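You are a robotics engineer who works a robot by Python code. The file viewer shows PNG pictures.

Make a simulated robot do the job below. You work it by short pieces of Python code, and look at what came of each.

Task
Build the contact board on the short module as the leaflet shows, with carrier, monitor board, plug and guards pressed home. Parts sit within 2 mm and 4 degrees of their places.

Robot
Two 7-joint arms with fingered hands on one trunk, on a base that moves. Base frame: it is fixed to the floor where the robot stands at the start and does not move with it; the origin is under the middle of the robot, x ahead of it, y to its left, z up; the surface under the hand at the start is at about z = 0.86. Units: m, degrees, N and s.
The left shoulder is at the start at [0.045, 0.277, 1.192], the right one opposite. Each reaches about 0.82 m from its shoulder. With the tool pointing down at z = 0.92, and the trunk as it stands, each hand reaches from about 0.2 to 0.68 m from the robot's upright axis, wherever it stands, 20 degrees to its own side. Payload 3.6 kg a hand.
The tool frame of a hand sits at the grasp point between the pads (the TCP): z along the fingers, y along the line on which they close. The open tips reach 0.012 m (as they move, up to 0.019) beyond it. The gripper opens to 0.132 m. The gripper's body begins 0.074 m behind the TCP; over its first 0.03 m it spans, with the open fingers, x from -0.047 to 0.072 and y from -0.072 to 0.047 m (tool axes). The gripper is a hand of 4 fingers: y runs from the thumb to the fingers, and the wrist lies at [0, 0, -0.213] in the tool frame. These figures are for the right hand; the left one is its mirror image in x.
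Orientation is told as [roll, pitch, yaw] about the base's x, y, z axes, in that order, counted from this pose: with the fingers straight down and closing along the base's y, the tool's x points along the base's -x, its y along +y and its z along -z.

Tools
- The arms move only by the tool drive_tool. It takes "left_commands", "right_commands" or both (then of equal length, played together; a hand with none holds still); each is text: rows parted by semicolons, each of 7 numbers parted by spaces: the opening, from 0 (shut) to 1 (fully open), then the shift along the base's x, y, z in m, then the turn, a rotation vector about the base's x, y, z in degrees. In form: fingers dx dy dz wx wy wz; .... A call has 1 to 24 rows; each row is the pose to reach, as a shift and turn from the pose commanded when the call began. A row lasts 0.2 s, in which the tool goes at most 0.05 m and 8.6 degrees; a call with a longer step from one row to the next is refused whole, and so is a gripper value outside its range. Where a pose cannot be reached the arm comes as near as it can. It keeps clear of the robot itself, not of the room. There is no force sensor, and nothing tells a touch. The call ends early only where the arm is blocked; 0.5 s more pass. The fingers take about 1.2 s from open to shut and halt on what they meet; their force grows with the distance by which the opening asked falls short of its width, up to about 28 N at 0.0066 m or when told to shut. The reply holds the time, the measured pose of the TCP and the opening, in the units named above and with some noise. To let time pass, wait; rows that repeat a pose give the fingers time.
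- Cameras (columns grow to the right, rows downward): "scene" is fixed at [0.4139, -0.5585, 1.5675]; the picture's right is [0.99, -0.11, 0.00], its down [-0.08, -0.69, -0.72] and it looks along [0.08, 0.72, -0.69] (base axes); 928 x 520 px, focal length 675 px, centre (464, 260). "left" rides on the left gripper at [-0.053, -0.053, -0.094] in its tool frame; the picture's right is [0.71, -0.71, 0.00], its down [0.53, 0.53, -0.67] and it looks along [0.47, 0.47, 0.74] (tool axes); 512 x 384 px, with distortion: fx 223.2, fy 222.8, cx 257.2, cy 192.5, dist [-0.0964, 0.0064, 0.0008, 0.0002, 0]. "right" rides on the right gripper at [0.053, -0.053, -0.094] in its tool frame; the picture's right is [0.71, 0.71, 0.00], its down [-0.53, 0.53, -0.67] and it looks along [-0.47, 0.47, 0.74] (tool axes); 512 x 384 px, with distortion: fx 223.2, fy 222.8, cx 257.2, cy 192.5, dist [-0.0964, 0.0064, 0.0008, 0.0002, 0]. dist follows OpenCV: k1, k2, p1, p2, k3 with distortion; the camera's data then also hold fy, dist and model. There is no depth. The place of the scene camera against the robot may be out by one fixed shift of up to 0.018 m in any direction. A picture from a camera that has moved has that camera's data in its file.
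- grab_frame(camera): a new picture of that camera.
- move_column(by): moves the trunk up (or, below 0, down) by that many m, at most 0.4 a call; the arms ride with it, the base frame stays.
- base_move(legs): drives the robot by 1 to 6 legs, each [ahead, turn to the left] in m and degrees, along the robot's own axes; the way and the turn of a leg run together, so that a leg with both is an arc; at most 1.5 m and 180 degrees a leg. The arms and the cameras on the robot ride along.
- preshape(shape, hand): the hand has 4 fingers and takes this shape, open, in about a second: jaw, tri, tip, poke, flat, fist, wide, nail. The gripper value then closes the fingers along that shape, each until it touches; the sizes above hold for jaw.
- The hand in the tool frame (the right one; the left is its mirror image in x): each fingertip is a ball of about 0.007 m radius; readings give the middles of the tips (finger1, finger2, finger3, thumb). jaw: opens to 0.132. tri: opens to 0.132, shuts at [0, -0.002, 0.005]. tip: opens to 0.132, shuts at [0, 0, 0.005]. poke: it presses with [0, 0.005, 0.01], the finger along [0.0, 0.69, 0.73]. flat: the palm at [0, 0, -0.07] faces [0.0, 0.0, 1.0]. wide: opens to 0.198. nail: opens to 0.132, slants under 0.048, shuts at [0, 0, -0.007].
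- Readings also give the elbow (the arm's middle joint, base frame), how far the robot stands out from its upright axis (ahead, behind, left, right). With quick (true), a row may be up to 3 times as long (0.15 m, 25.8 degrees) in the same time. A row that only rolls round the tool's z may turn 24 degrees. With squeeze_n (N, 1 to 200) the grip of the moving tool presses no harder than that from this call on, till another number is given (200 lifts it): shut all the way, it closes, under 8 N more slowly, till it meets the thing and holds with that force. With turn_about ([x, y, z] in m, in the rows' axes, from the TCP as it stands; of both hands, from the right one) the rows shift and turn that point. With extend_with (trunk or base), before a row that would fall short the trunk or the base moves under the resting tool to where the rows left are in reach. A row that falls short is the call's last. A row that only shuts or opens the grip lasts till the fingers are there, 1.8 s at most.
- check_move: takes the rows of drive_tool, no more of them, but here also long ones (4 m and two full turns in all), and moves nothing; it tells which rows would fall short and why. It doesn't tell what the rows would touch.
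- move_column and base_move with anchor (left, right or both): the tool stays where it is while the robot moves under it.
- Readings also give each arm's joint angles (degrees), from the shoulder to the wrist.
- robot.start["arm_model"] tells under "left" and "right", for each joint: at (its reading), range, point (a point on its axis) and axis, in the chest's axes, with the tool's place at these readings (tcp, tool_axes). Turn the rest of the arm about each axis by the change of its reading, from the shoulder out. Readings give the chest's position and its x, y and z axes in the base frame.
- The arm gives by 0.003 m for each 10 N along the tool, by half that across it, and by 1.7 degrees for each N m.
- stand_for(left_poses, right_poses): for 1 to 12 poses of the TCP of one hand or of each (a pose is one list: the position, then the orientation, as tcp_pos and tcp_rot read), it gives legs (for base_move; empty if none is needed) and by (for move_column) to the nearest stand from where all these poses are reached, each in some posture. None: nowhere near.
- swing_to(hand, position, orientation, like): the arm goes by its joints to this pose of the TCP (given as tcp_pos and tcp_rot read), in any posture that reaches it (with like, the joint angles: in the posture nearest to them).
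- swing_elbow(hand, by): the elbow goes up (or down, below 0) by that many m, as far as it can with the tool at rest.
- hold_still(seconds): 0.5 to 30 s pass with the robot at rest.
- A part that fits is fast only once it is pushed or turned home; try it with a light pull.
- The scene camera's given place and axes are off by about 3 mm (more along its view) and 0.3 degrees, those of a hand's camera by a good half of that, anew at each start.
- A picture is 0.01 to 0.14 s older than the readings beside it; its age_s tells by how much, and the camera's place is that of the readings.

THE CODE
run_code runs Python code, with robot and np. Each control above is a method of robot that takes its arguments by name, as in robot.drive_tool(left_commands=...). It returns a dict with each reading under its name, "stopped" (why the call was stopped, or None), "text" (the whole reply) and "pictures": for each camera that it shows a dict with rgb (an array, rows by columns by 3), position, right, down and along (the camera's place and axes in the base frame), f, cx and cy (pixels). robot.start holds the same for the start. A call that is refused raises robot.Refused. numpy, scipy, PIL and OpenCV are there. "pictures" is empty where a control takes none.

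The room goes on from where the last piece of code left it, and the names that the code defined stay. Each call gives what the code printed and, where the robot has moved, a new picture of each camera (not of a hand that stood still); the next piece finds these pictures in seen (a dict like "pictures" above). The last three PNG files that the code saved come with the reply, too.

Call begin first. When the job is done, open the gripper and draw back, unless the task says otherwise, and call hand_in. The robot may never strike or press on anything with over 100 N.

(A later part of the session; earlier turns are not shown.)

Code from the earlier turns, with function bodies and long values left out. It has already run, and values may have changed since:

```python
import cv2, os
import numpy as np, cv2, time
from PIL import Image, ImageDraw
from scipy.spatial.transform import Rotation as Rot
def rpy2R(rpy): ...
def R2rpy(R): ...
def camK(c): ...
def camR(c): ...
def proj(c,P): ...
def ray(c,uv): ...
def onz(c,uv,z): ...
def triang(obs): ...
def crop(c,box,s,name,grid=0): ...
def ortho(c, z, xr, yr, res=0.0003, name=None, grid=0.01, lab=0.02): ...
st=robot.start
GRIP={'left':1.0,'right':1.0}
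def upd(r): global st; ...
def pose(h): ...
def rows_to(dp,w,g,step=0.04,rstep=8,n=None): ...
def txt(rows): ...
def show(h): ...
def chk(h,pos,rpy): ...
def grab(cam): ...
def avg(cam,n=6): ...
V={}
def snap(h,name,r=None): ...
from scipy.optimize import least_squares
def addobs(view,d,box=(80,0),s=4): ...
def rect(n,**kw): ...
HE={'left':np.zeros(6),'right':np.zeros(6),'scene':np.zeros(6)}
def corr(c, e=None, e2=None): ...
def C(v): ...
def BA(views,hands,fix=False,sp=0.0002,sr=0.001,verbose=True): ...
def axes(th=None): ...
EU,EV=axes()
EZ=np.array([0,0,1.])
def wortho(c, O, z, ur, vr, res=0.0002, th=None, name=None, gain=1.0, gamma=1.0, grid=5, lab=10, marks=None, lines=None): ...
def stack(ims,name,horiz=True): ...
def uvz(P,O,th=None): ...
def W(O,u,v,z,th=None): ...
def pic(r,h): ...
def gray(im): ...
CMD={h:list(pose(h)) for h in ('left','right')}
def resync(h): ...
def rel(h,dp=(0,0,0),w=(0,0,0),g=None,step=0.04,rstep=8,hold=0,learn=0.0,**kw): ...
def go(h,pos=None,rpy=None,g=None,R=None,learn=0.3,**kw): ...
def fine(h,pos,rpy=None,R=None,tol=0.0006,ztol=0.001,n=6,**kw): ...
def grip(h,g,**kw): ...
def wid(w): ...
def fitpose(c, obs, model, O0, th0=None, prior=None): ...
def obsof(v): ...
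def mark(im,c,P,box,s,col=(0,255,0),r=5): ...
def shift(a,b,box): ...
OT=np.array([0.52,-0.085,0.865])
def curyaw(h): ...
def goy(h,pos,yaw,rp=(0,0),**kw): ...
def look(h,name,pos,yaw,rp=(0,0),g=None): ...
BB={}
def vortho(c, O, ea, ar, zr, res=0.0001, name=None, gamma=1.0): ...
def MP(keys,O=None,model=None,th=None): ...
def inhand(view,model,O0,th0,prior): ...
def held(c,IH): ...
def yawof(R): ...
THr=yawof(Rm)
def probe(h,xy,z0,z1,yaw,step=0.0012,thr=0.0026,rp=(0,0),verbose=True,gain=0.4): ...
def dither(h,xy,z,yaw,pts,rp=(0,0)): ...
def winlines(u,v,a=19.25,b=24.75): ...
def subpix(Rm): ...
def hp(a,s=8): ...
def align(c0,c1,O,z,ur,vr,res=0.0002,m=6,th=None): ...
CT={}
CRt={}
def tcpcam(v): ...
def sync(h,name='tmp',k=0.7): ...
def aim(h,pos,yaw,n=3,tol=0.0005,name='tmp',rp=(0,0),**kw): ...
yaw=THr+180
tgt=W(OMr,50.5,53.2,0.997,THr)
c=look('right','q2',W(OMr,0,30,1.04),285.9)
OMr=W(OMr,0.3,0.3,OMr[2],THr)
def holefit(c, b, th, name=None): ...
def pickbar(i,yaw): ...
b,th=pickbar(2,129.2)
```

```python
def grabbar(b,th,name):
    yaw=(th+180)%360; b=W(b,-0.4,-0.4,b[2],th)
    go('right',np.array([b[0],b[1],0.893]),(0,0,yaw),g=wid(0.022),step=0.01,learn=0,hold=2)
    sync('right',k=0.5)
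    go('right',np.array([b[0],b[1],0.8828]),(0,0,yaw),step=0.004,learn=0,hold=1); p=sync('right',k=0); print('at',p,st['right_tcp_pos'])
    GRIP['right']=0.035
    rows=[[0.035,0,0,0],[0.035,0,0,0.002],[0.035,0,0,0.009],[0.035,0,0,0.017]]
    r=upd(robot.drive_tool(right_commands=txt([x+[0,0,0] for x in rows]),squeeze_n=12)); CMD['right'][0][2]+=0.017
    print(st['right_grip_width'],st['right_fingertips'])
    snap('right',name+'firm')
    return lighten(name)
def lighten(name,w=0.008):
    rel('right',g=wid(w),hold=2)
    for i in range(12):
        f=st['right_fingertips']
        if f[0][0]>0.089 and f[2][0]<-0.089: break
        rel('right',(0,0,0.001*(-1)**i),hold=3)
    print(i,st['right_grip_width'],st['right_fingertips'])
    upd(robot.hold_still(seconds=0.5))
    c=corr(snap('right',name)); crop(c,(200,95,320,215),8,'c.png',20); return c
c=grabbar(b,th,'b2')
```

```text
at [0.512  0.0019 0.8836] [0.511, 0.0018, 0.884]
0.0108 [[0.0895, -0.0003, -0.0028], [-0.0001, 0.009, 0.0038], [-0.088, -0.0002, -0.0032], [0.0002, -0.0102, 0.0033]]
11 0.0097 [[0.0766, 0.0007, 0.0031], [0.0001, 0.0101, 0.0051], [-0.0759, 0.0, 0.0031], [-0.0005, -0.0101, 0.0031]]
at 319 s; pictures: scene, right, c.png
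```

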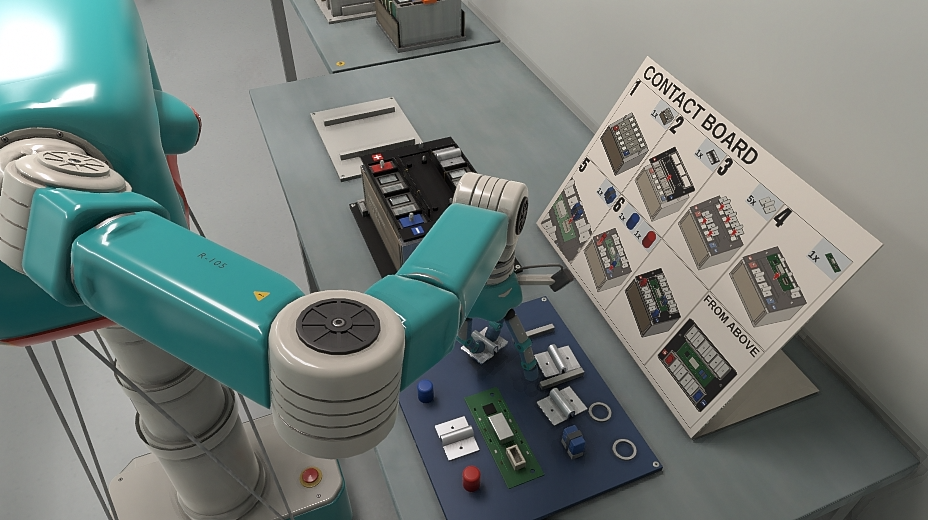

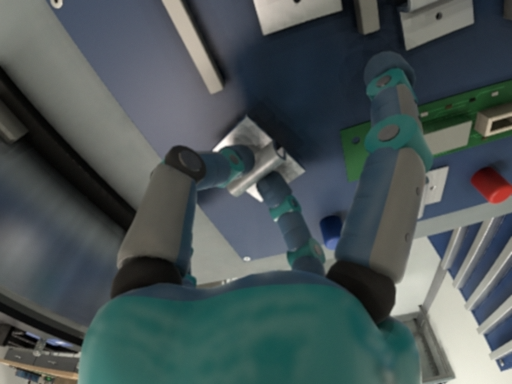

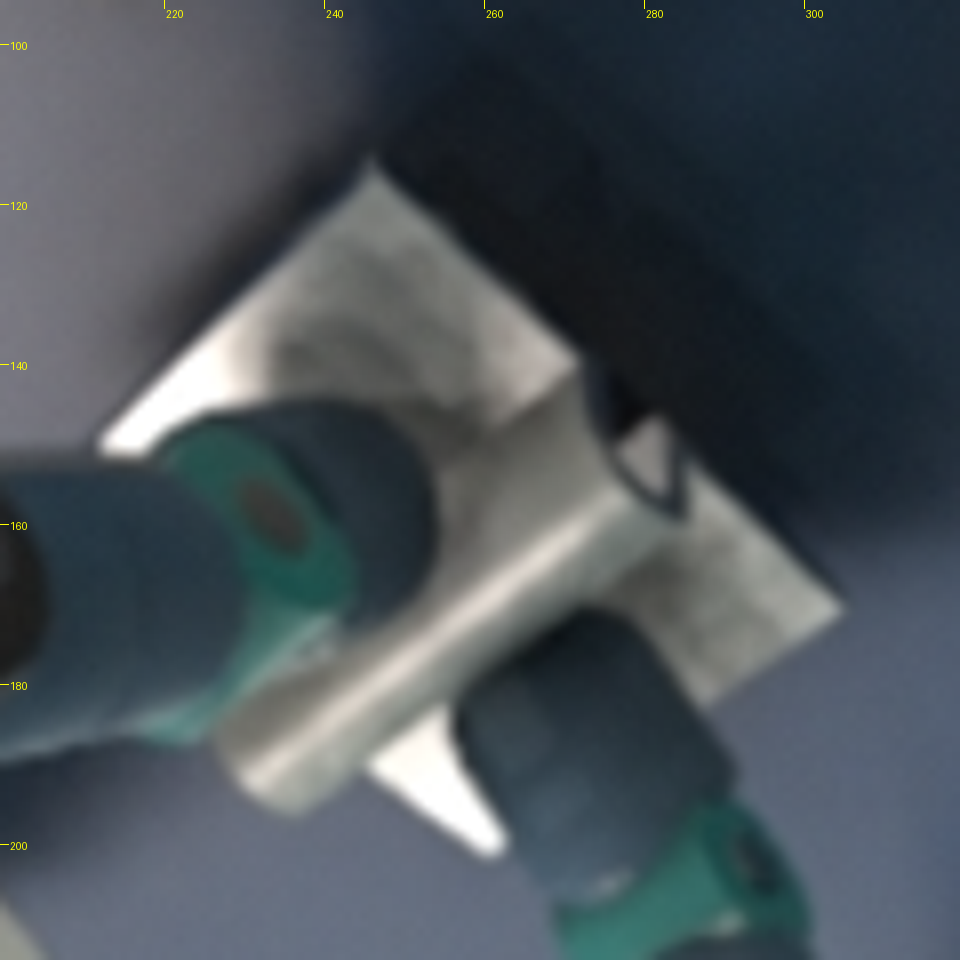

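```python
p=CMD['right'][0].copy(); p[2]=0.8895
go('right',p,learn=0,step=0.006)
for i in range(3):
    upd(robot.hold_still(seconds=2)); print('wait',st['right_grip_width'],st['right_fingertips'])
rel('right',g=wid(0.0046),hold=1); print(st['right_grip_width'],st['right_fingertips'])
rel('right',g=wid(0.0088),hold=1); print(st['right_grip_width'],st['right_fingertips'])
for i in range(3):
    upd(robot.hold_still(seconds=1.5)); print('wait',st['right_grip_width'],st['right_fingertips'])
c=corr(snap('right','b2')); crop(c,(200,95,320,215),8,'c.png',20)
```

```text
wait 0.0097 [[0.0766, 0.0007, 0.0031], [0.0001, 0.0101, 0.0051], [-0.0759, 0.0, 0.0031], [-0.0005, -0.0101, 0.0031]]
wait 0.0097 [[0.0766, 0.0007, 0.0031], [0.0001, 0.0101, 0.0051], [-0.0759, 0.0, 0.0031], [-0.0005, -0.0101, 0.0031]]
wait 0.0097 [[0.0766, 0.0007, 0.0031], [0.0001, 0.0101, 0.0051], [-0.0759, 0.0, 0.0031], [-0.0005, -0.0101, 0.0031]]
0.0092 [[0.0756, -0.0008, 0.0044], [-0.0009, 0.0091, 0.0042], [-0.0758, -0.0004, 0.0036], [-0.0005, -0.0101, 0.0031]]
0.0079 [[0.077, 0.0002, 0.0047], [-0.0006, 0.0111, 0.0053], [-0.0758, -0.0004, 0.0036], [-0.0002, -0.012, 0.0056]]
wait 0.01 [[0.0754, -0.0001, 0.0041], [-0.0001, 0.0099, 0.0047], [-0.0758, -0.0004, 0.0036], [-0.0002, -0.0098, 0.0044]]
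wait 0.0075 [[0.0754, -0.0001, 0.0041], [-0.0001, 0.0099, 0.0047], [-0.0758, -0.0004, 0.0036], [0.0002, -0.0098, 0.0045]]
wait 0.0103 [[0.0754, -0.0001, 0.0041], [-0.0001, 0.0099, 0.0047], [-0.0758, -0.0004, 0.0036], [-0.0002, -0.0102, 0.004]]
at 332 s; pictures: scene, right, c.png
```

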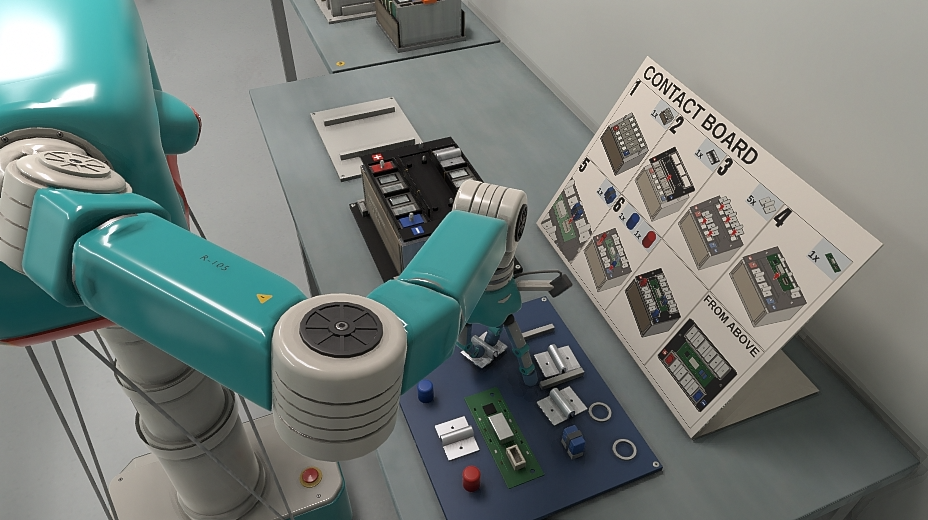

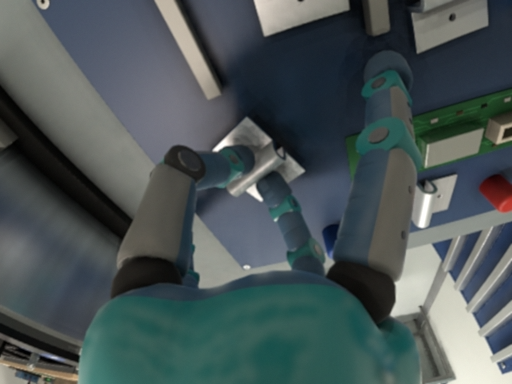

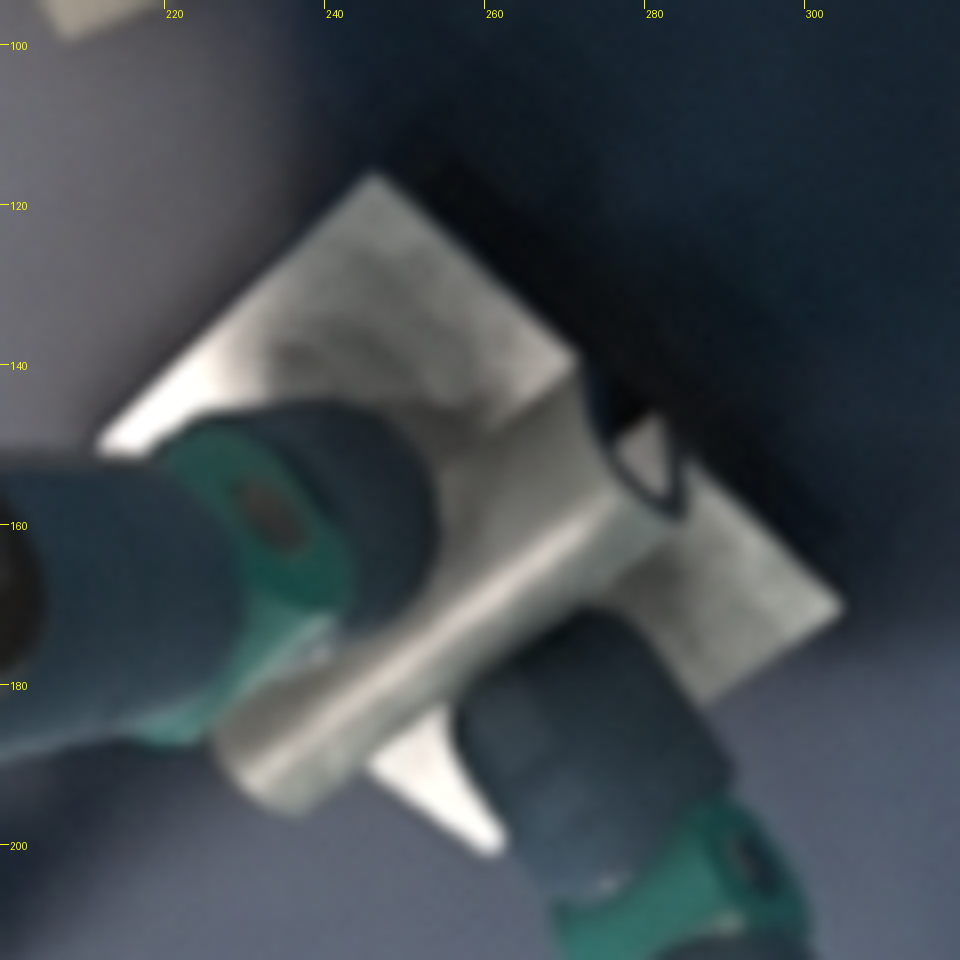

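```python
rel('right',g=wid(0.0046),hold=1); print(st['right_grip_width'],st['right_fingertips'])
rel('right',g=wid(0.0096),hold=1); print(st['right_grip_width'],st['right_fingertips'])
for i in range(4):
    upd(robot.hold_still(seconds=1.0)); print('wait',st['right_grip_width'],st['right_fingertips'])
c=corr(snap('right','b2')); crop(c,(200,95,320,215),8,'c.png',20)
```

```text
0.0094 [[0.0807, 0.0002, 0.0009], [0.0, 0.0091, 0.0037], [-0.081, 0.0003, 0.002], [-0.0002, -0.0102, 0.004]]
0.0108 [[0.0807, 0.0002, 0.0009], [-0.0003, 0.0111, 0.005], [-0.0798, 0.0001, 0.0018], [-0.0001, -0.0107, 0.0049]]
wait 0.0091 [[0.0807, 0.0002, 0.0009], [-0.0003, 0.0111, 0.005], [-0.0798, 0.0001, 0.0018], [-0.0001, -0.0107, 0.0049]]
wait 0.0106 [[0.0807, 0.0002, 0.0009], [-0.0004, 0.0102, 0.0052], [-0.0798, 0.0001, 0.0018], [0.0009, -0.0103, 0.0042]]
wait 0.0093 [[0.0807, 0.0002, 0.0009], [-0.0004, 0.0102, 0.0052], [-0.0798, 0.0001, 0.0018], [0.0005, -0.0106, 0.0049]]
wait 0.0108 [[0.0807, 0.0002, 0.0009], [0.0, 0.0101, 0.0036], [-0.0798, 0.0001, 0.0018], [-0.0007, -0.0103, 0.0037]]
at 337 s; pictures: scene, c.png
```

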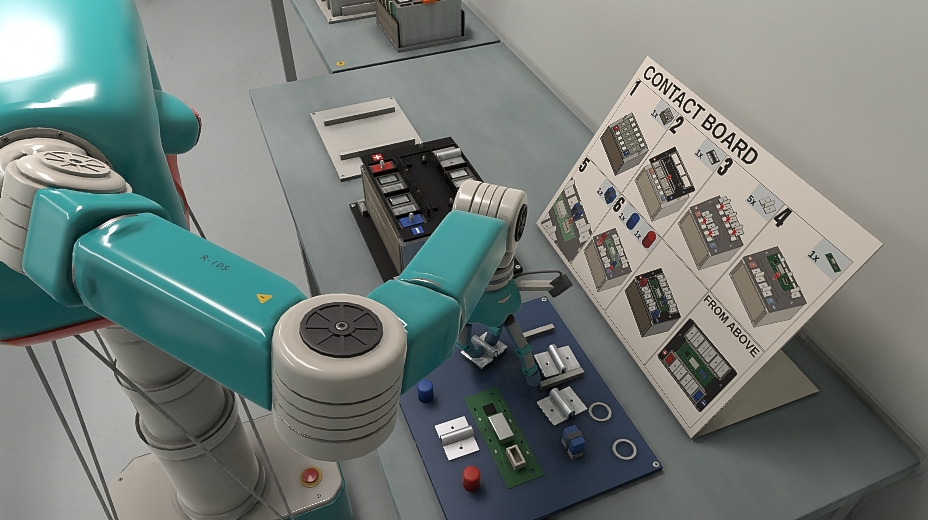

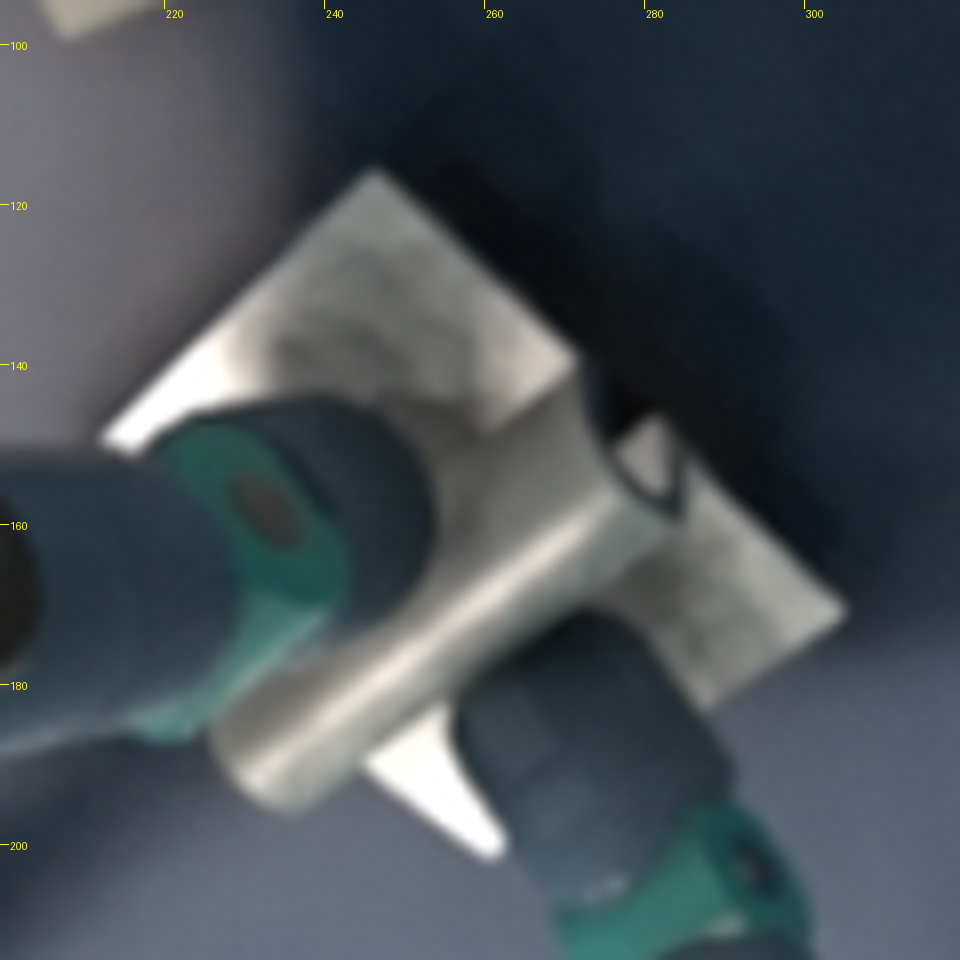

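```python
rel('right',g=0.035,hold=3,squeeze_n=9); print(st['right_grip_width'],st['right_fingertips'])
rel('right',(0,0,0.02),step=0.01,hold=2)
c=corr(snap('right','b2'))
def edgefit(c,O,R,edges,prior,rad=3.0,it=4,mask=None,chan=None,minc=4):
    # edges: (p0,p1,n_out,sign) in mm, model frame; sign=+1: brighter inside
    img=cv2.GaussianBlur(gray(c['rgb']) if chan is None else chan,(0,0),0.6)
    P=[];N=[];S=[]
    for p0,p1,n,s in edges:
        p0=np.array(p0,float);p1=np.array(p1,float);k=max(2,int(np.linalg.norm(p1-p0)/1.0))
        for t in np.linspace(0,1,k): P.append(p0+(p1-p0)*t);N.append((p1-p0)/np.linalg.norm(p1-p0));S.append((s,*n))
    P=np.array(P)/1e3;T=np.array(N);S=np.array(S,float); x=np.zeros(6)
    def X(x,Q): return O+R@x[:3]+Q@(R@Rot.from_rotvec(x[3:]).as_matrix()).T
    from scipy.ndimage import map_coordinates
    for k in range(it):
        uv=proj(c,X(x,P)); t=proj(c,X(x,P+T*1e-3))-uv; t/=np.linalg.norm(t,axis=1,keepdims=True)
        n=np.stack([t[:,1],-t[:,0]],1); o=proj(c,X(x,P+S[:,1:]*1e-3))-uv; n*=np.sign((n*o).sum(1))[:,None]
        rr=rad if k<2 else min(rad,1.75); s=np.arange(-rr-0.5,rr+0.51,0.25)
        G=uv[:,None,:]+s[None,:,None]*n[:,None,:]
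        pr=map_coordinates(img,[G[...,1],G[...,0]],order=3,mode='nearest'); g=-(pr[:,4:]-pr[:,:-4])*S[:,:1]; sm=s[2:-2]
        j=g.argmax(1); ok=(j>0)&(j<g.shape[1]-1)&(g.max(1)>minc)&(uv[:,0]>2)&(uv[:,0]<509)&(uv[:,1]>2)&(uv[:,1]<381)
        if mask is not None: ok&=~mask[np.clip(uv[:,1].round().astype(int),0,383),np.clip(uv[:,0].round().astype(int),0,511)]
        jj=np.clip(j,1,g.shape[1]-2); I=np.arange(len(j)); a,b_,d=g[I,jj-1],g[I,jj],g[I,jj+1]
        off=sm[jj]+0.25*0.5*(a-d)/np.minimum(a-2*b_+d,-1e-6); q=uv+off[:,None]*n
        f=lambda y: np.concatenate([((proj(c,X(y,P[ok]))-q[ok])*n[ok]).sum(1)/0.6,y/prior])
        sol=least_squares(f,x,x_scale=0.001,loss='cauchy',f_scale=1.0) ; x=sol.x
    res=sol.fun[:-6]*0.6
    print('edgefit n=%d/%d med|r|=%.2f'%(ok.sum(),len(ok),np.median(np.abs(res))),'shift',np.round(x[:3]*1e3,2),'rot',np.round(np.degrees(x[3:]),2))
    return O+R@x[:3],R@Rot.from_rotvec(x[3:]).as_matrix(),q[ok]
A_,B_=19.1,24.6
BE=[((A_,B_-1,0),(A_,7,0),(1,0,0),1),((A_,-9,0),(A_,-B_+1,0),(1,0,0),1),((A_-1,B_,0),(-9,B_,0),(0,1,0),1),((A_-1,-B_,0),(7,-B_,0),(0,-1,0),1),((-A_,-13,0),(-A_,-B_+1,0),(-1,0,0),1)]
def toolpose(c):
    p,R=tcpcam(c); return p,R
def barinhand(name):
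    c=C(name); p,Rt=tcpcam(V[name]); B=np.stack([Rt[:,0],-Rt[:,1],-Rt[:,2]],1)
    O,R,q=edgefit(c,p+Rt@np.array([0,0,0.0165]),B,BE,np.array([.003,.002,.0015,.02,.03,.05]),rad=4)
    im=crop(c,(200,95,320,215),8,'c.png',20); d=ImageDraw.Draw(im)
    for u,v in q: d.ellipse([((u+.5-200)*8-1,(v+.5-95)*8-1),((u+.5-200)*8+1,(v+.5-95)*8+1)],fill=(0,255,0))
    mark(im,c,[O+R@np.array([a*A_,b*B_,0])/1e3 for a in (1,-1) for b in (1,-1)],(200,95),8,col=(255,0,0)); im.save('c.png')
    Rc=camR(c); print('in tool',np.round(Rt.T@(O-p)*1e3,2))
    return Rc@(O-c['position']),Rc@R
barinhand('b1g'); barinhand('b1c'); IH=barinhand('b2')
```

```text
0.0093 [[0.0799, -0.0003, 0.0021], [0.0, 0.0089, 0.0049], [-0.0762, -0.0001, 0.0037], [-0.0003, -0.0099, 0.0048]]
edgefit n=78/78 med|r|=0.14 shift [ 0.59  0.44 -0.23] rot [0.28 0.54 0.61]
in tool [ 0.59 -0.44 16.73]
edgefit n=67/78 med|r|=0.11 shift [0.49 0.96 1.72] rot [ 0.45 -0.86  0.64]
in tool [ 0.49 -0.96 14.78]
edgefit n=78/78 med|r|=0.10 shift [-1.83 -1.38 -3.28] rot [-6.6  -0.78  1.72]
in tool [-1.83  1.38 19.78]
at 340 s; pictures: scene, right, c.png
```

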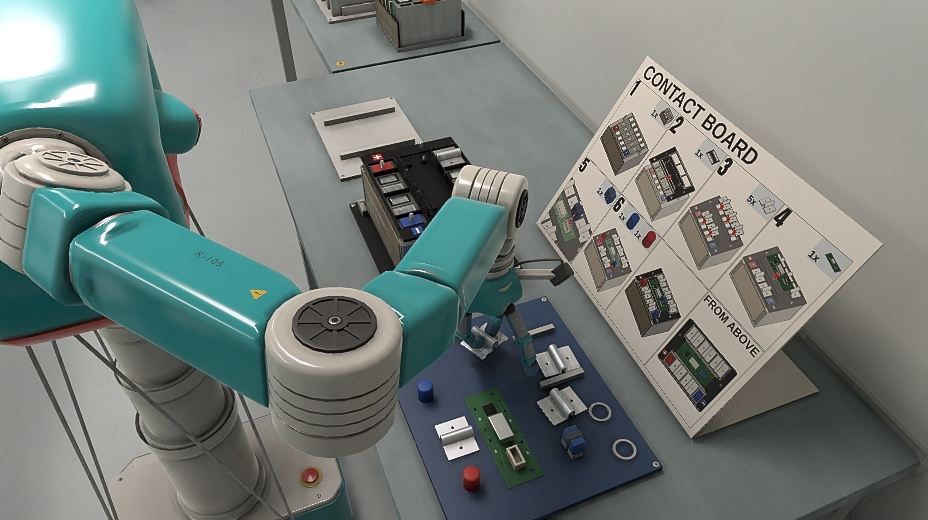

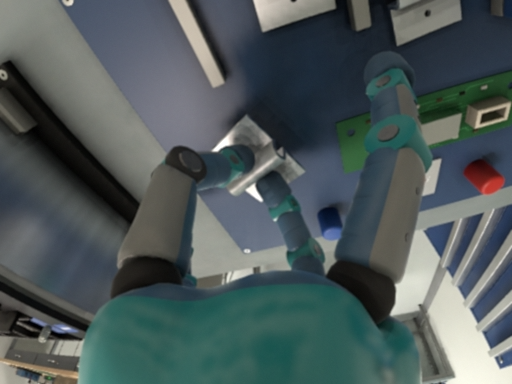

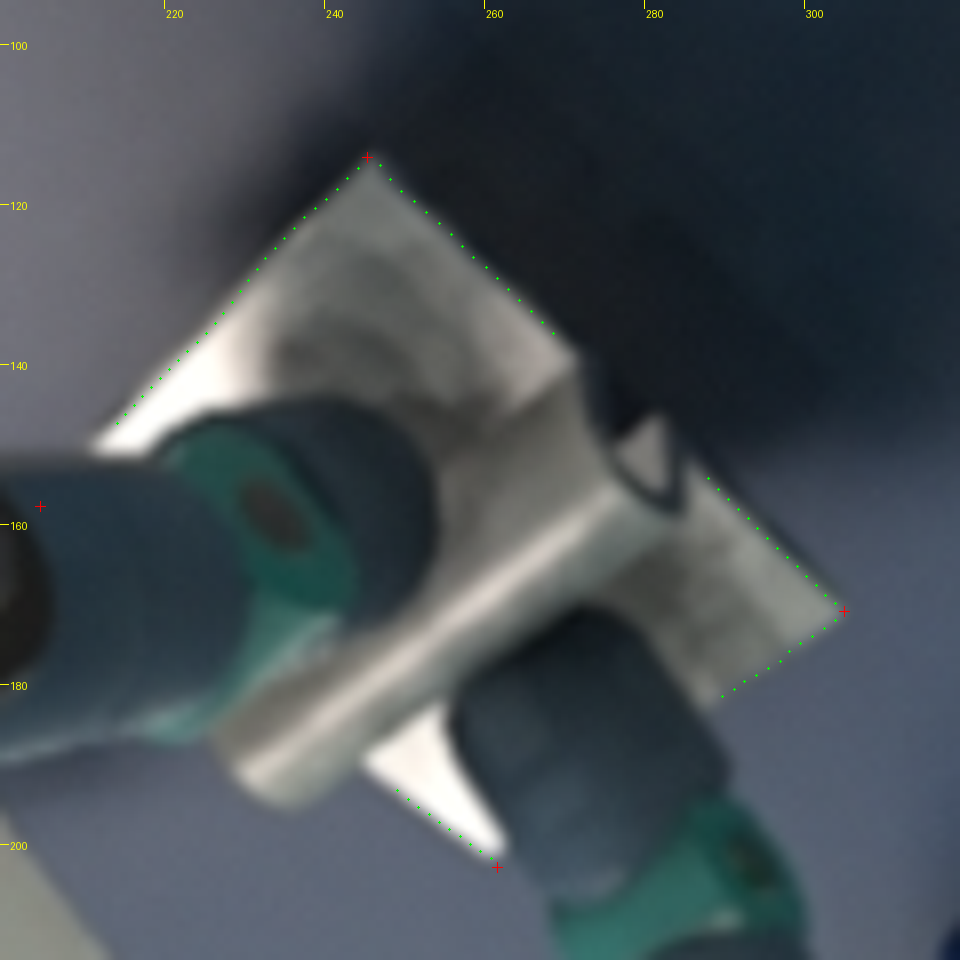

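```python
def Rt_(yaw,tilt): return rpy2R((0,0,yaw))@Rot.from_euler('y',-tilt,degrees=True).as_matrix()
def goR(h,pos,yaw,tilt=0,**kw):
    kw.setdefault('learn',0)
    y0=curyaw(h)
    if abs(yaw-y0)>150: go(h,(CMD[h][0]+np.array(pos))/2,R=Rt_((y0+yaw)/2,0),**kw)
    return go(h,pos,R=Rt_(yaw,tilt),**kw)
def tcpfor(b,yaw,tilt,dz=0.0):
    return np.array(b)+EZ*(0.007+dz)-Rt_(yaw,tilt)[:,2]*0.0084
spot=W(OT,-62,105,0.8672)
goR('right',np.array([*CMD['right'][0][:2],0.93]),129.2,step=0.02)
goR('right',spot+EZ*0.06,195.9,step=0.025); sync('right')
goR('right',spot+EZ*0.022,195.9,step=0.015)
goR('right',spot+EZ*0.016,195.9,step=0.003,hold=1); show('right')
grip('right',wid(0.024),hold=2)
rel('right',(0,0,0.035),step=0.012); rel('right',g=wid(0.05),hold=1)
sync('right'); b,th=holefit(C('tmp'),spot,15.9,'a.png')
```

```text
right t=344.8 [0.43, -0.0016, 0.8832] [-0.2, -0.3, -164.3] w 0.0089 J [58.1, 77.9, -70.2, 125.0, -99.7, 76.0, -29.2]
width 0.0229 [[0.094, 0.0007, -0.0085], [0.0002, 0.0172, 0.0052], [-0.096, -0.0003, -0.0093], [-0.0001, -0.0184, 0.0049]]
holes [[-0.9, 16.7, 63.2], [-0.7, -12.1, 43.0]] ctr [-0.8  2.3] dist 28.8 dth 0.4
at 349 s; pictures: scene, right, a.png
```

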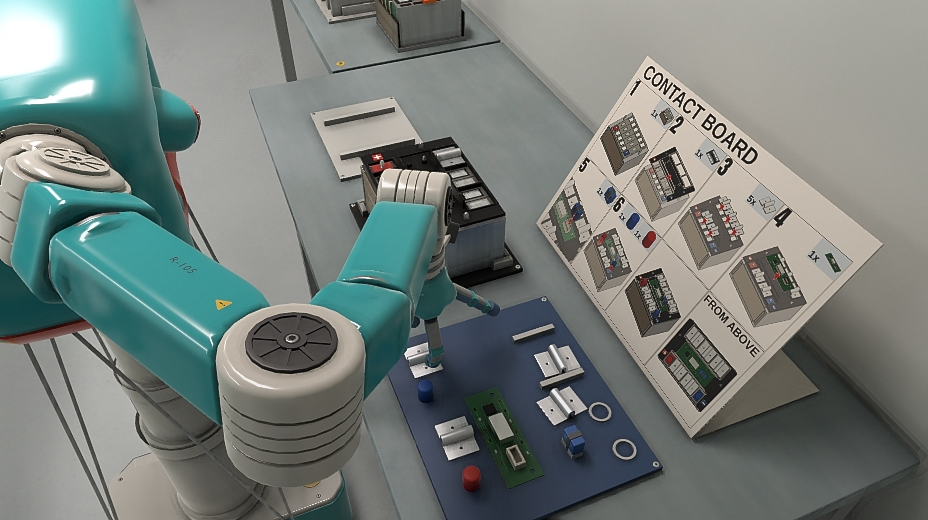

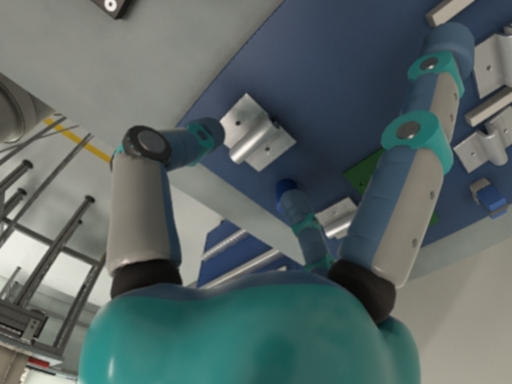

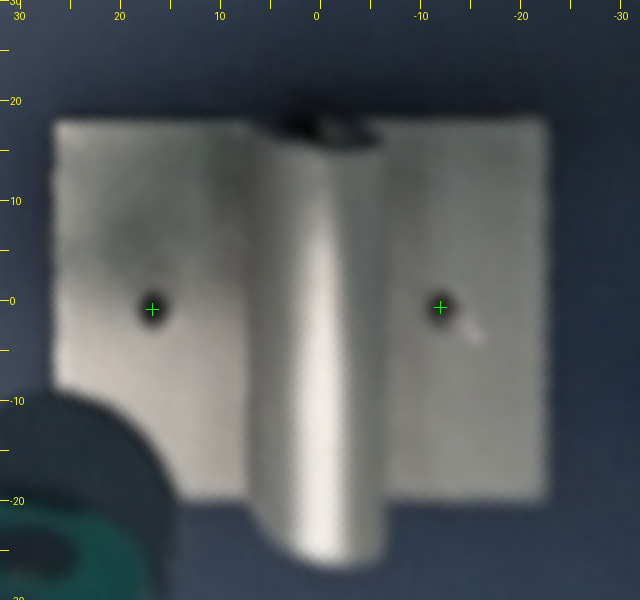

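```python
def Bmat(th):
    eu,ev=axes(th); return np.stack([eu,ev,EZ],1)
def drawfit(c,O,R,q,box,s,name):
    im=crop(c,box,s,name,20); d=ImageDraw.Draw(im)
    for u,v in q: d.ellipse([((u+.5-box[0])*s-1,(v+.5-box[1])*s-1),((u+.5-box[0])*s+1,(v+.5-box[1])*s+1)],fill=(0,255,0))
    mark(im,c,[O+R@np.array([a*A_,b*B_,0])/1e3 for a in (1,-1) for b in (1,-1)],box[:2],s,col=(255,0,0)); im.save(name); return im
def grabbar(b,th,tilt,name):
    yaw=(th+180+30)%360-30; b=W(b,-0.3,-0.5,b[2],th)
    goR('right',tcpfor(b,yaw,tilt,0.011),yaw,tilt,g=wid(0.022),step=0.01,hold=2); sync('right',k=0.5)
    goR('right',tcpfor(b,yaw,tilt,0.0),yaw,tilt,step=0.004,hold=1); p=sync('right',name+'open',k=0); print('at',p-tcpfor(b,yaw,tilt),st['right_fingertips'])
    c0=C(name+'open')
    O0,R0_,q=edgefit(c0,b,Bmat(th),BE,np.array([.003,.003,.0005,.002,.002,.05]),rad=4)
    i0=drawfit(c0,O0,R0_,q,(200,95,320,215),6,'t.png')
    GRIP['right']=0.035
    rows=[[0.035,0,0,0],[0.035,0,0,0.003],[0.035,0,0,0.012],[0.035,0,0,0.022],[0.035,0,0,0.035]]
    r=upd(robot.drive_tool(right_commands=txt([x+[0,0,0] for x in rows]),squeeze_n=10)); CMD['right'][0][2]+=0.035
    upd(robot.hold_still(seconds=1.0)); print(st['right_grip_width'],st['right_fingertips'])
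    sync('right',name,k=0.5); c=C(name)
    Rc=camR(c0); I0=(Rc@(O0-c0['position']),Rc@R0_); O,R=held(c,I0)
    O,R,q=edgefit(c,O,R,BE,np.array([.002,.002,.0005,.005,.005,.05]),rad=4)
    i1=drawfit(c,O,R,q,(200,95,320,215),6,'t.png'); stack([i0,i1],'c.png'); os.remove('t.png')
    p,Rt=tcpcam(V[name]); print('in tool',np.round(Rt.T@(O-p)*1e3,2),'bar tilt',np.round(np.degrees(R[2,:2]),1))
    Rc=camR(c); return Rc@(O-c['position']),Rc@R
IH=grabbar(b,th,11,'b2')
```

```text
at [ 0.0019 -0.0003  0.0018] [[0.0963, 0.0001, -0.0087], [-0.0003, 0.0172, 0.005], [-0.0948, 0.0001, -0.0099], [-0.0002, -0.0166, 0.0055]]
edgefit n=66/78 med|r|=0.08 shift [ 0.48 -0.35  0.38] rot [-0.01 -0.02 -0.6 ]
0.0055 [[0.0921, 0.0001, -0.006], [-0.0003, 0.0093, 0.0053], [-0.0965, 0.0007, -0.0104], [-0.0001, -0.0089, 0.0051]]
edgefit n=7/78 med|r|=0.35 shift [-1.2   0.93 -0.01] rot [ 0.   -0.    0.05]
in tool [-1.1  -1.35 16.95] bar tilt [-0.1  0.1]
at 354 s; pictures: scene, right, c.png
```

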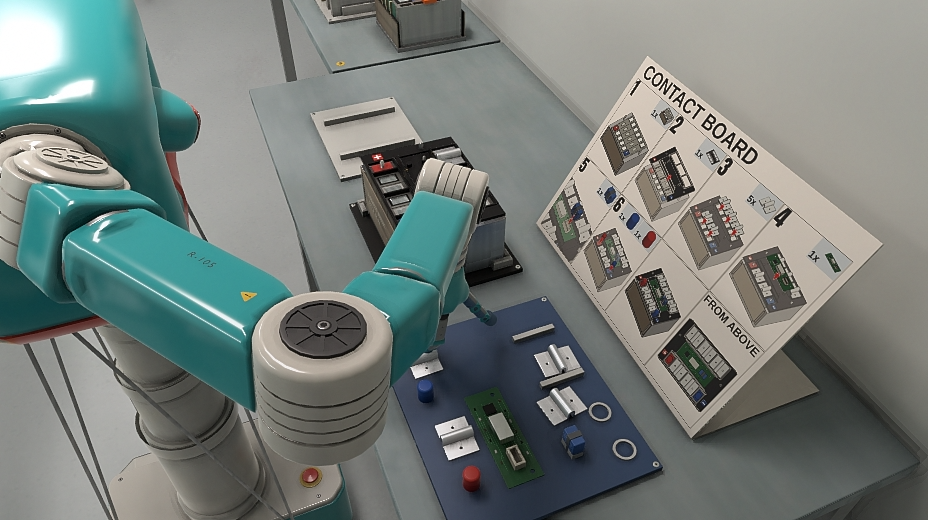

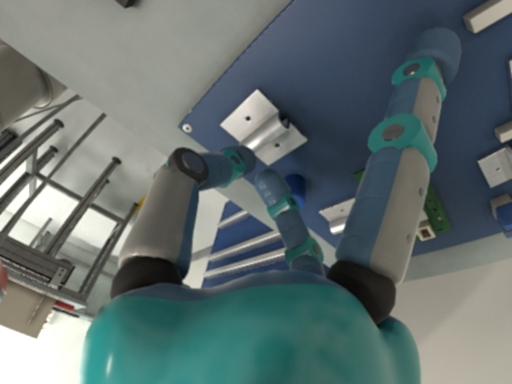

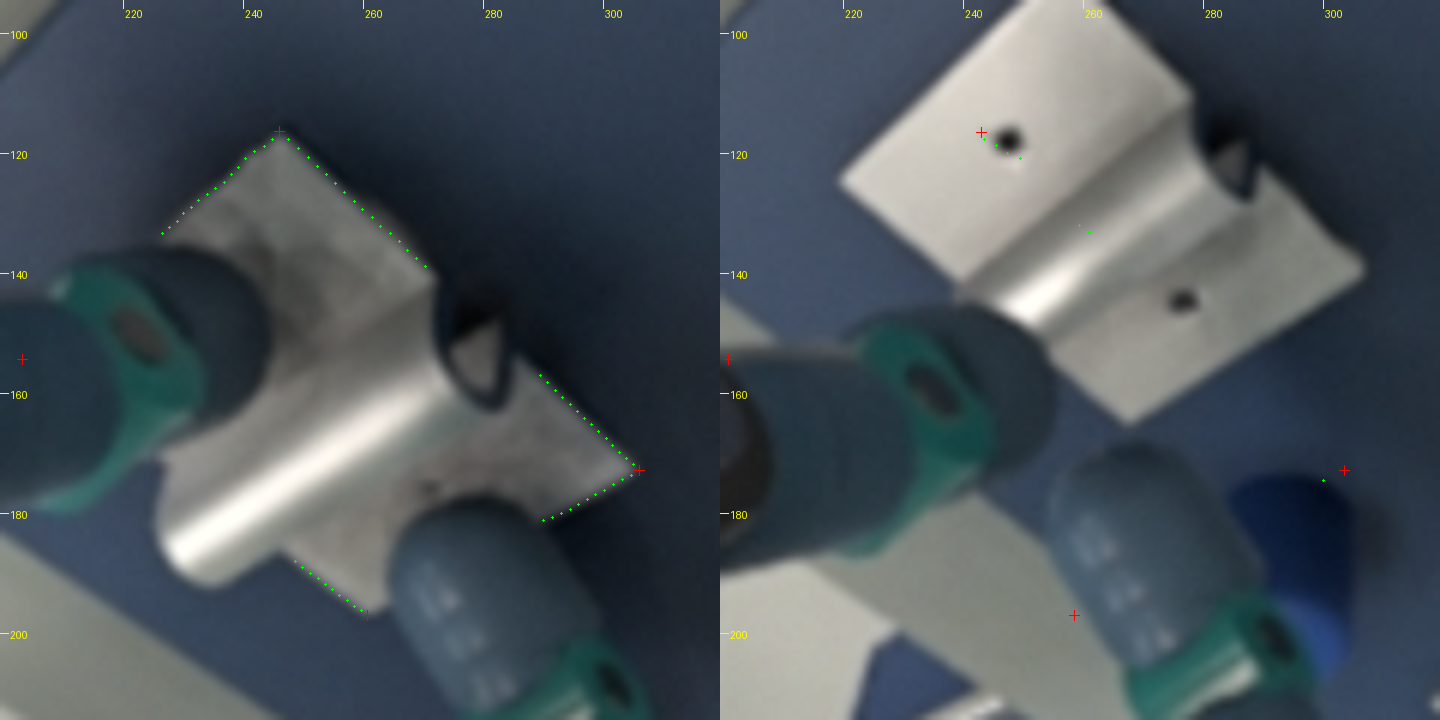

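```python
def grabbar(b,th,tilt,name,dz=-0.0015):
    yaw=(th+180+30)%360-30; b=W(b,-0.3,-0.5,b[2],th)
    goR('right',tcpfor(b,yaw,tilt,0.011),yaw,tilt,g=wid(0.022),step=0.01,hold=2); sync('right',k=0.5)
    goR('right',tcpfor(b,yaw,tilt,dz),yaw,tilt,step=0.004,hold=1); p=sync('right',name+'open',k=0); print('at',p-tcpfor(b,yaw,tilt),st['right_fingertips'])
    c0=C(name+'open')
    O0,R0_,q=edgefit(c0,b,Bmat(th),BE,np.array([.003,.003,.0005,.002,.002,.05]),rad=4)
    i0=drawfit(c0,O0,R0_,q,(200,95,320,215),6,'t.png')
    GRIP['right']=0.035
    rows=[[0.035,0,0,0],[0.035,0,0,0.0003],[0.035,0,0,0.0006],[0.035,0,0,0.001],[0.035,0,0,0.006],[0.035,0,0,0.014],[0.035,0,0,0.024],[0.035,0,0,0.035]]
    r=upd(robot.drive_tool(right_commands=txt([x+[0,0,0] for x in rows]),squeeze_n=10)); CMD['right'][0][2]+=0.035
    upd(robot.hold_still(seconds=1.0)); print(st['right_grip_width'],st['right_fingertips'])
    sync('right',name,k=0.5); c=C(name)
    Rc=camR(c0); I0=(Rc@(O0-c0['position']),Rc@R0_); O,R=held(c,I0)
    O,R,q=edgefit(c,O,R,BE,np.array([.002,.002,.0005,.005,.005,.05]),rad=4)
    i1=drawfit(c,O,R,q,(200,95,320,215),6,'t.png'); stack([i0,i1],'c.png'); os.remove('t.png')
    p,Rt=tcpcam(V[name]); print('in tool',np.round(Rt.T@(O-p)*1e3,2),'bar tilt',np.round(np.degrees(R[2,:2]),1))
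    Rc=camR(c); return Rc@(O-c['position']),Rc@R
rel('right',g=wid(0.03),hold=1); sync('right'); b,th=holefit(C('tmp'),b,th)
IH=grabbar(b,th,11,'b2')
```

```text
holes [[-0.7, 12.8, 70.8], [-0.6, -16.2, 56.3]] ctr [-0.6 -1.7] dist 29.0 dth 0.1
at [0.0006 0.0017 0.0015] [[0.0953, 0.0005, -0.01], [0.0001, 0.0182, 0.005], [-0.09, 0.0, -0.0039], [-0.0002, -0.0171, 0.005]]
edgefit n=66/78 med|r|=0.07 shift [0.75 1.13 0.23] rot [-0.01  0.   -0.25]
0.0106 [[0.0811, 0.0004, 0.0015], [-0.0002, 0.0096, 0.0035], [-0.084, -0.0003, -0.0002], [-0.0001, -0.0101, 0.0042]]
edgefit n=66/78 med|r|=0.10 shift [-0.32  0.42  0.14] rot [-1.93  0.02  1.23]
in tool [ 0.69 -0.08 16.54] bar tilt [-0.1 -1.9]
at 361 s; pictures: scene, right, c.png
```

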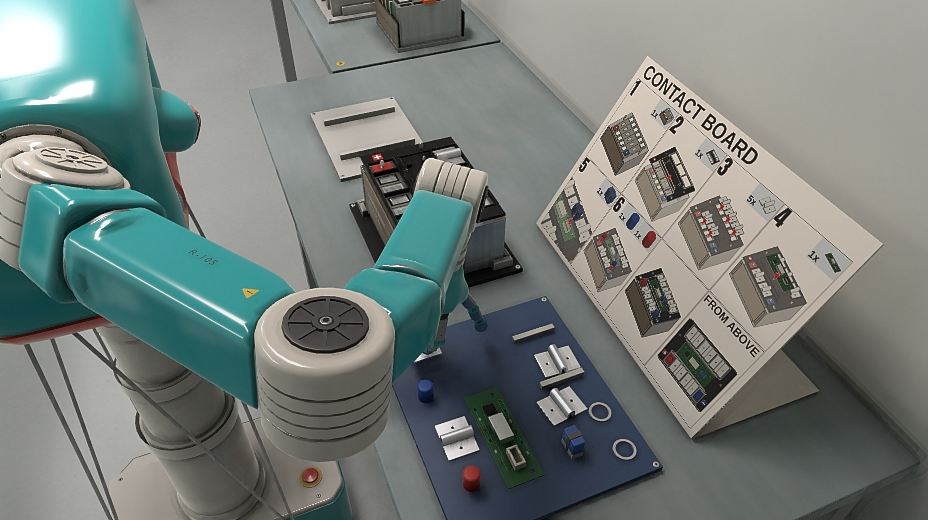

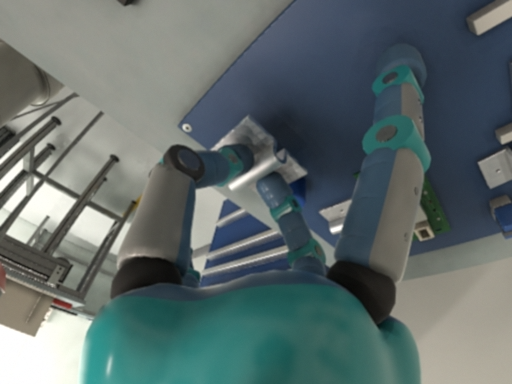

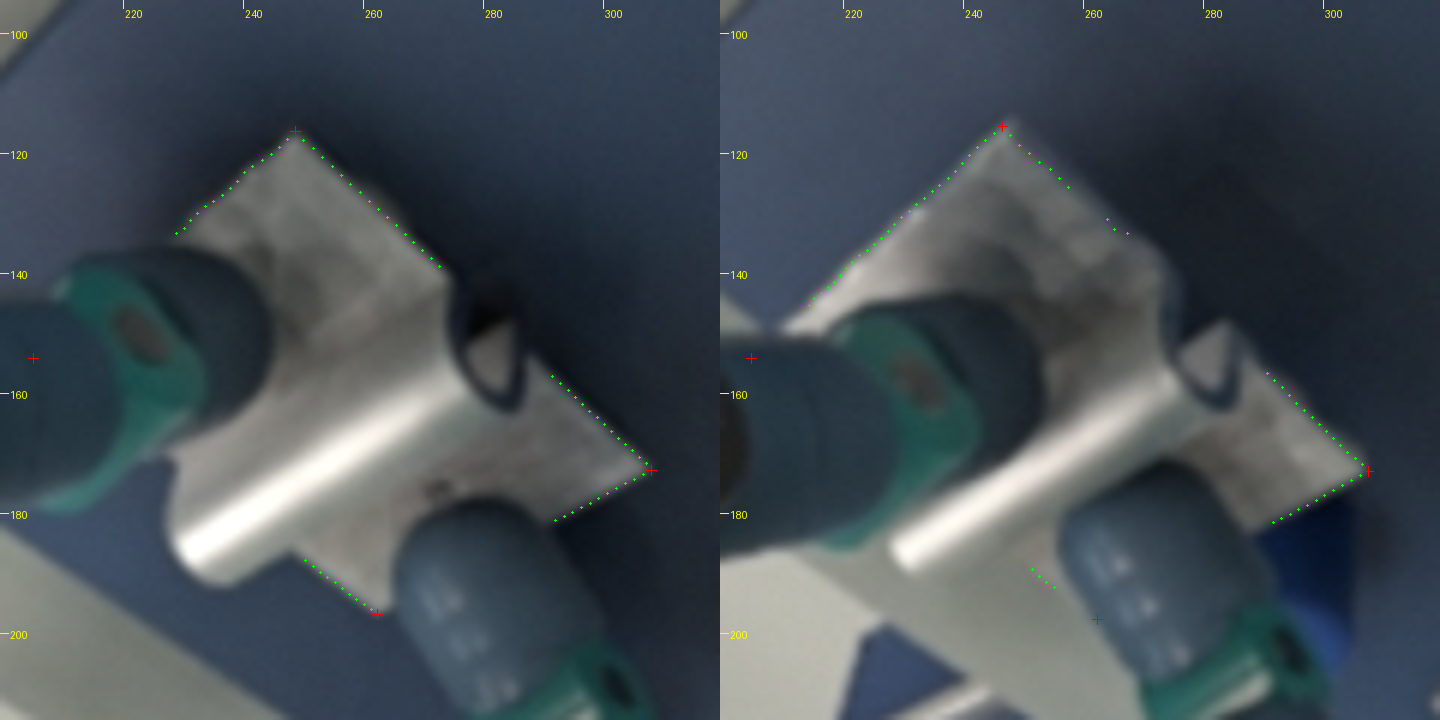

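```python
def rectedges(u,v,a,b,z,s=1,m=1.2):
    return [((u+a,v-b+m,z),(u+a,v+b-m,z),(1,0,0),s),((u-a,v-b+m,z),(u-a,v+b-m,z),(-1,0,0),s),((u-a+m,v+b,z),(u+a-m,v+b,z),(0,1,0),s),((u-a+m,v-b,z),(u+a-m,v-b,z),(0,-1,0),s)]
TERM={'F1':(50.8,66.75),'F3':(50.8,13.35),'F5':(50.8,-40.05),'N2':(-50.8,40.05),'N4':(-50.8,-13.35)}
def ME(keys,labels=True):
    E=[]
    for k in keys: E+=rectedges(*TERM[k],12.3,7.6,1.0)
    if labels: E+=rectedges(-50.5,92.5,7.5,7.5,4.5)+rectedges(-50.5,-92.5,7.5,7.5,4.5)
    return E
def handmask(c=None,IH=None):
    m=np.zeros((384,512),np.uint8)
    for P in ([(105,300),(148,160),(175,143),(215,148),(240,140),(258,155),(250,178),(205,192),(200,300)],[(252,178),(275,165),(300,190),(335,270),(290,275),(268,215)],[(322,280),(360,140),(360,50),(430,35),(440,160),(400,300)],[(0,300),(200,275),(300,265),(512,300),(512,384),(0,384)]):
        cv2.fillPoly(m,[np.array(P,np.int32)],1)
    if IH is not None:
        O,R=held(c,IH); uv=proj(c,[O+R@np.array([a*20.5,b*w,z])/1e3 for a in (1,-1) for b in (1,-1) for w,z in ((26,0),(26,-2),(5,12))])
        cv2.fillConvexPoly(m,cv2.convexHull(uv.astype(np.int32)),1)
    return cv2.dilate(m,np.ones((3,3)))>0
def ribmask(c,O,R):
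    m=np.zeros((384,512),np.uint8)
    for u in (25.4,-25.4):
        uv=proj(c,[O+R@np.array([u+a*1.5,v,z])/1e3 for a in (1,-1) for v in np.linspace(-70,70,2) for z in (4,20)])
        cv2.fillConvexPoly(m,cv2.convexHull(uv.astype(np.int32)),1)
    return cv2.dilate(m,np.ones((3,3)))>0
def toolfor(Ob,Rb,IH,h='right'):
    # tool pose that puts the held part at (Ob,Rb)
    Rc=IH[1]@Rb.T; pc=Ob-Rc.T@IH[0]
    c0={'position':np.zeros(3),'right':np.array([1.,0,0]),'down':np.array([0,1.,0]),'along':np.array([0,0,1.])}
    e=HE[h]; Rraw=Rot.from_rotvec(e[3:]).as_matrix()@Rc; praw=pc-Rraw.T@e[:3]
    R=Rraw.T@CRt[h]; return praw-R@CT[h],R
def modloc(c,keys,IH=None,labels=True,prior=(.0015,.0015,.0005,.0015,.0015,.003),mask=None):
    R=Bmat(THr); m=(handmask(c,IH) if mask is None else mask)|ribmask(c,OMr,R)
    return edgefit(c,OMr,R,ME(keys,labels),np.array(prior),rad=3.5,mask=m,minc=8)
def barview(c,Om,Rm,q,uv0,IH,name='c.png',box=(170,80,370,250),s=6.5):
    O,R=held(c,IH); im=drawfit(c,O,R,q,box,s,name); d=ImageDraw.Draw(im)
    for z,col in ((6.5,(0,255,255)),):
        P=[Om+Rm@np.array([uv0[0]+a*19.9,uv0[1]+b*25.45,z])/1e3 for a,b in ((1,1),(1,-1),(-1,-1),(-1,1),(1,1))]
        Q=np.concatenate([np.linspace(P[i],P[i+1],14) for i in range(4)])
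        for u,v in proj(c,Q): d.ellipse([((u+.5-box[0])*s-1,(v+.5-box[1])*s-1),((u+.5-box[0])*s+1,(v+.5-box[1])*s+1)],fill=col)
    im.save(name)
    e=Rm.T@(O-Om)*1e3-np.array([uv0[0],uv0[1],3.2]); rot=Rot.from_matrix(Rm.T@R).as_rotvec(degrees=True)
    print('bar vs seat mm',np.round(e,2),'rot',np.round(rot,1)); return e,rot
def hoverbar(uv0,IH,h,name,keys,pitch=1.0):
    Rb=Bmat(THr)@Rot.from_euler('y',pitch*np.sign(uv0[0]),degrees=True).as_matrix()
    Ob=W(OMr,uv0[0],uv0[1],OMr[2]+0.0032+h,THr)
    p,R=toolfor(Ob,Rb,IH)
    if np.linalg.norm(p-CMD['right'][0])>0.06:
        q=CMD['right'][0].copy(); q[2]=1.035; go('right',q,learn=0,step=0.03)
        go('right',np.array([p[0],p[1],1.035]),R=R,learn=0,step=0.03); sync('right')
    go('right',p,R=R,learn=0,step=0.01,hold=2); sync('right',name,k=0); show('right')
    c=C(name); Om,Rm,q=modloc(c,keys,IH)
    return barview(c,Om,Rm,q,uv0,IH)
uv0=(50.5,0)
e,rot=hoverbar(uv0,IH,0.009,'p2a',['F3','F5','N2','N4'])
```

```text
right t=365.8 [0.5129, 0.2608, 0.9863] [-2.0, -11.9, -164.1] w 0.0106 J [87.9, 29.6, -71.9, 66.0, -79.0, 96.2, -35.6]
edgefit n=93/368 med|r|=0.23 shift [-0.05  1.12  0.94] rot [ 0.   -0.58  0.77]
bar vs seat mm [ 0.39 -2.49  7.72] rot [ 0.3  1.4 -0.5]
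at 366 s; pictures: scene, right, c.png
```

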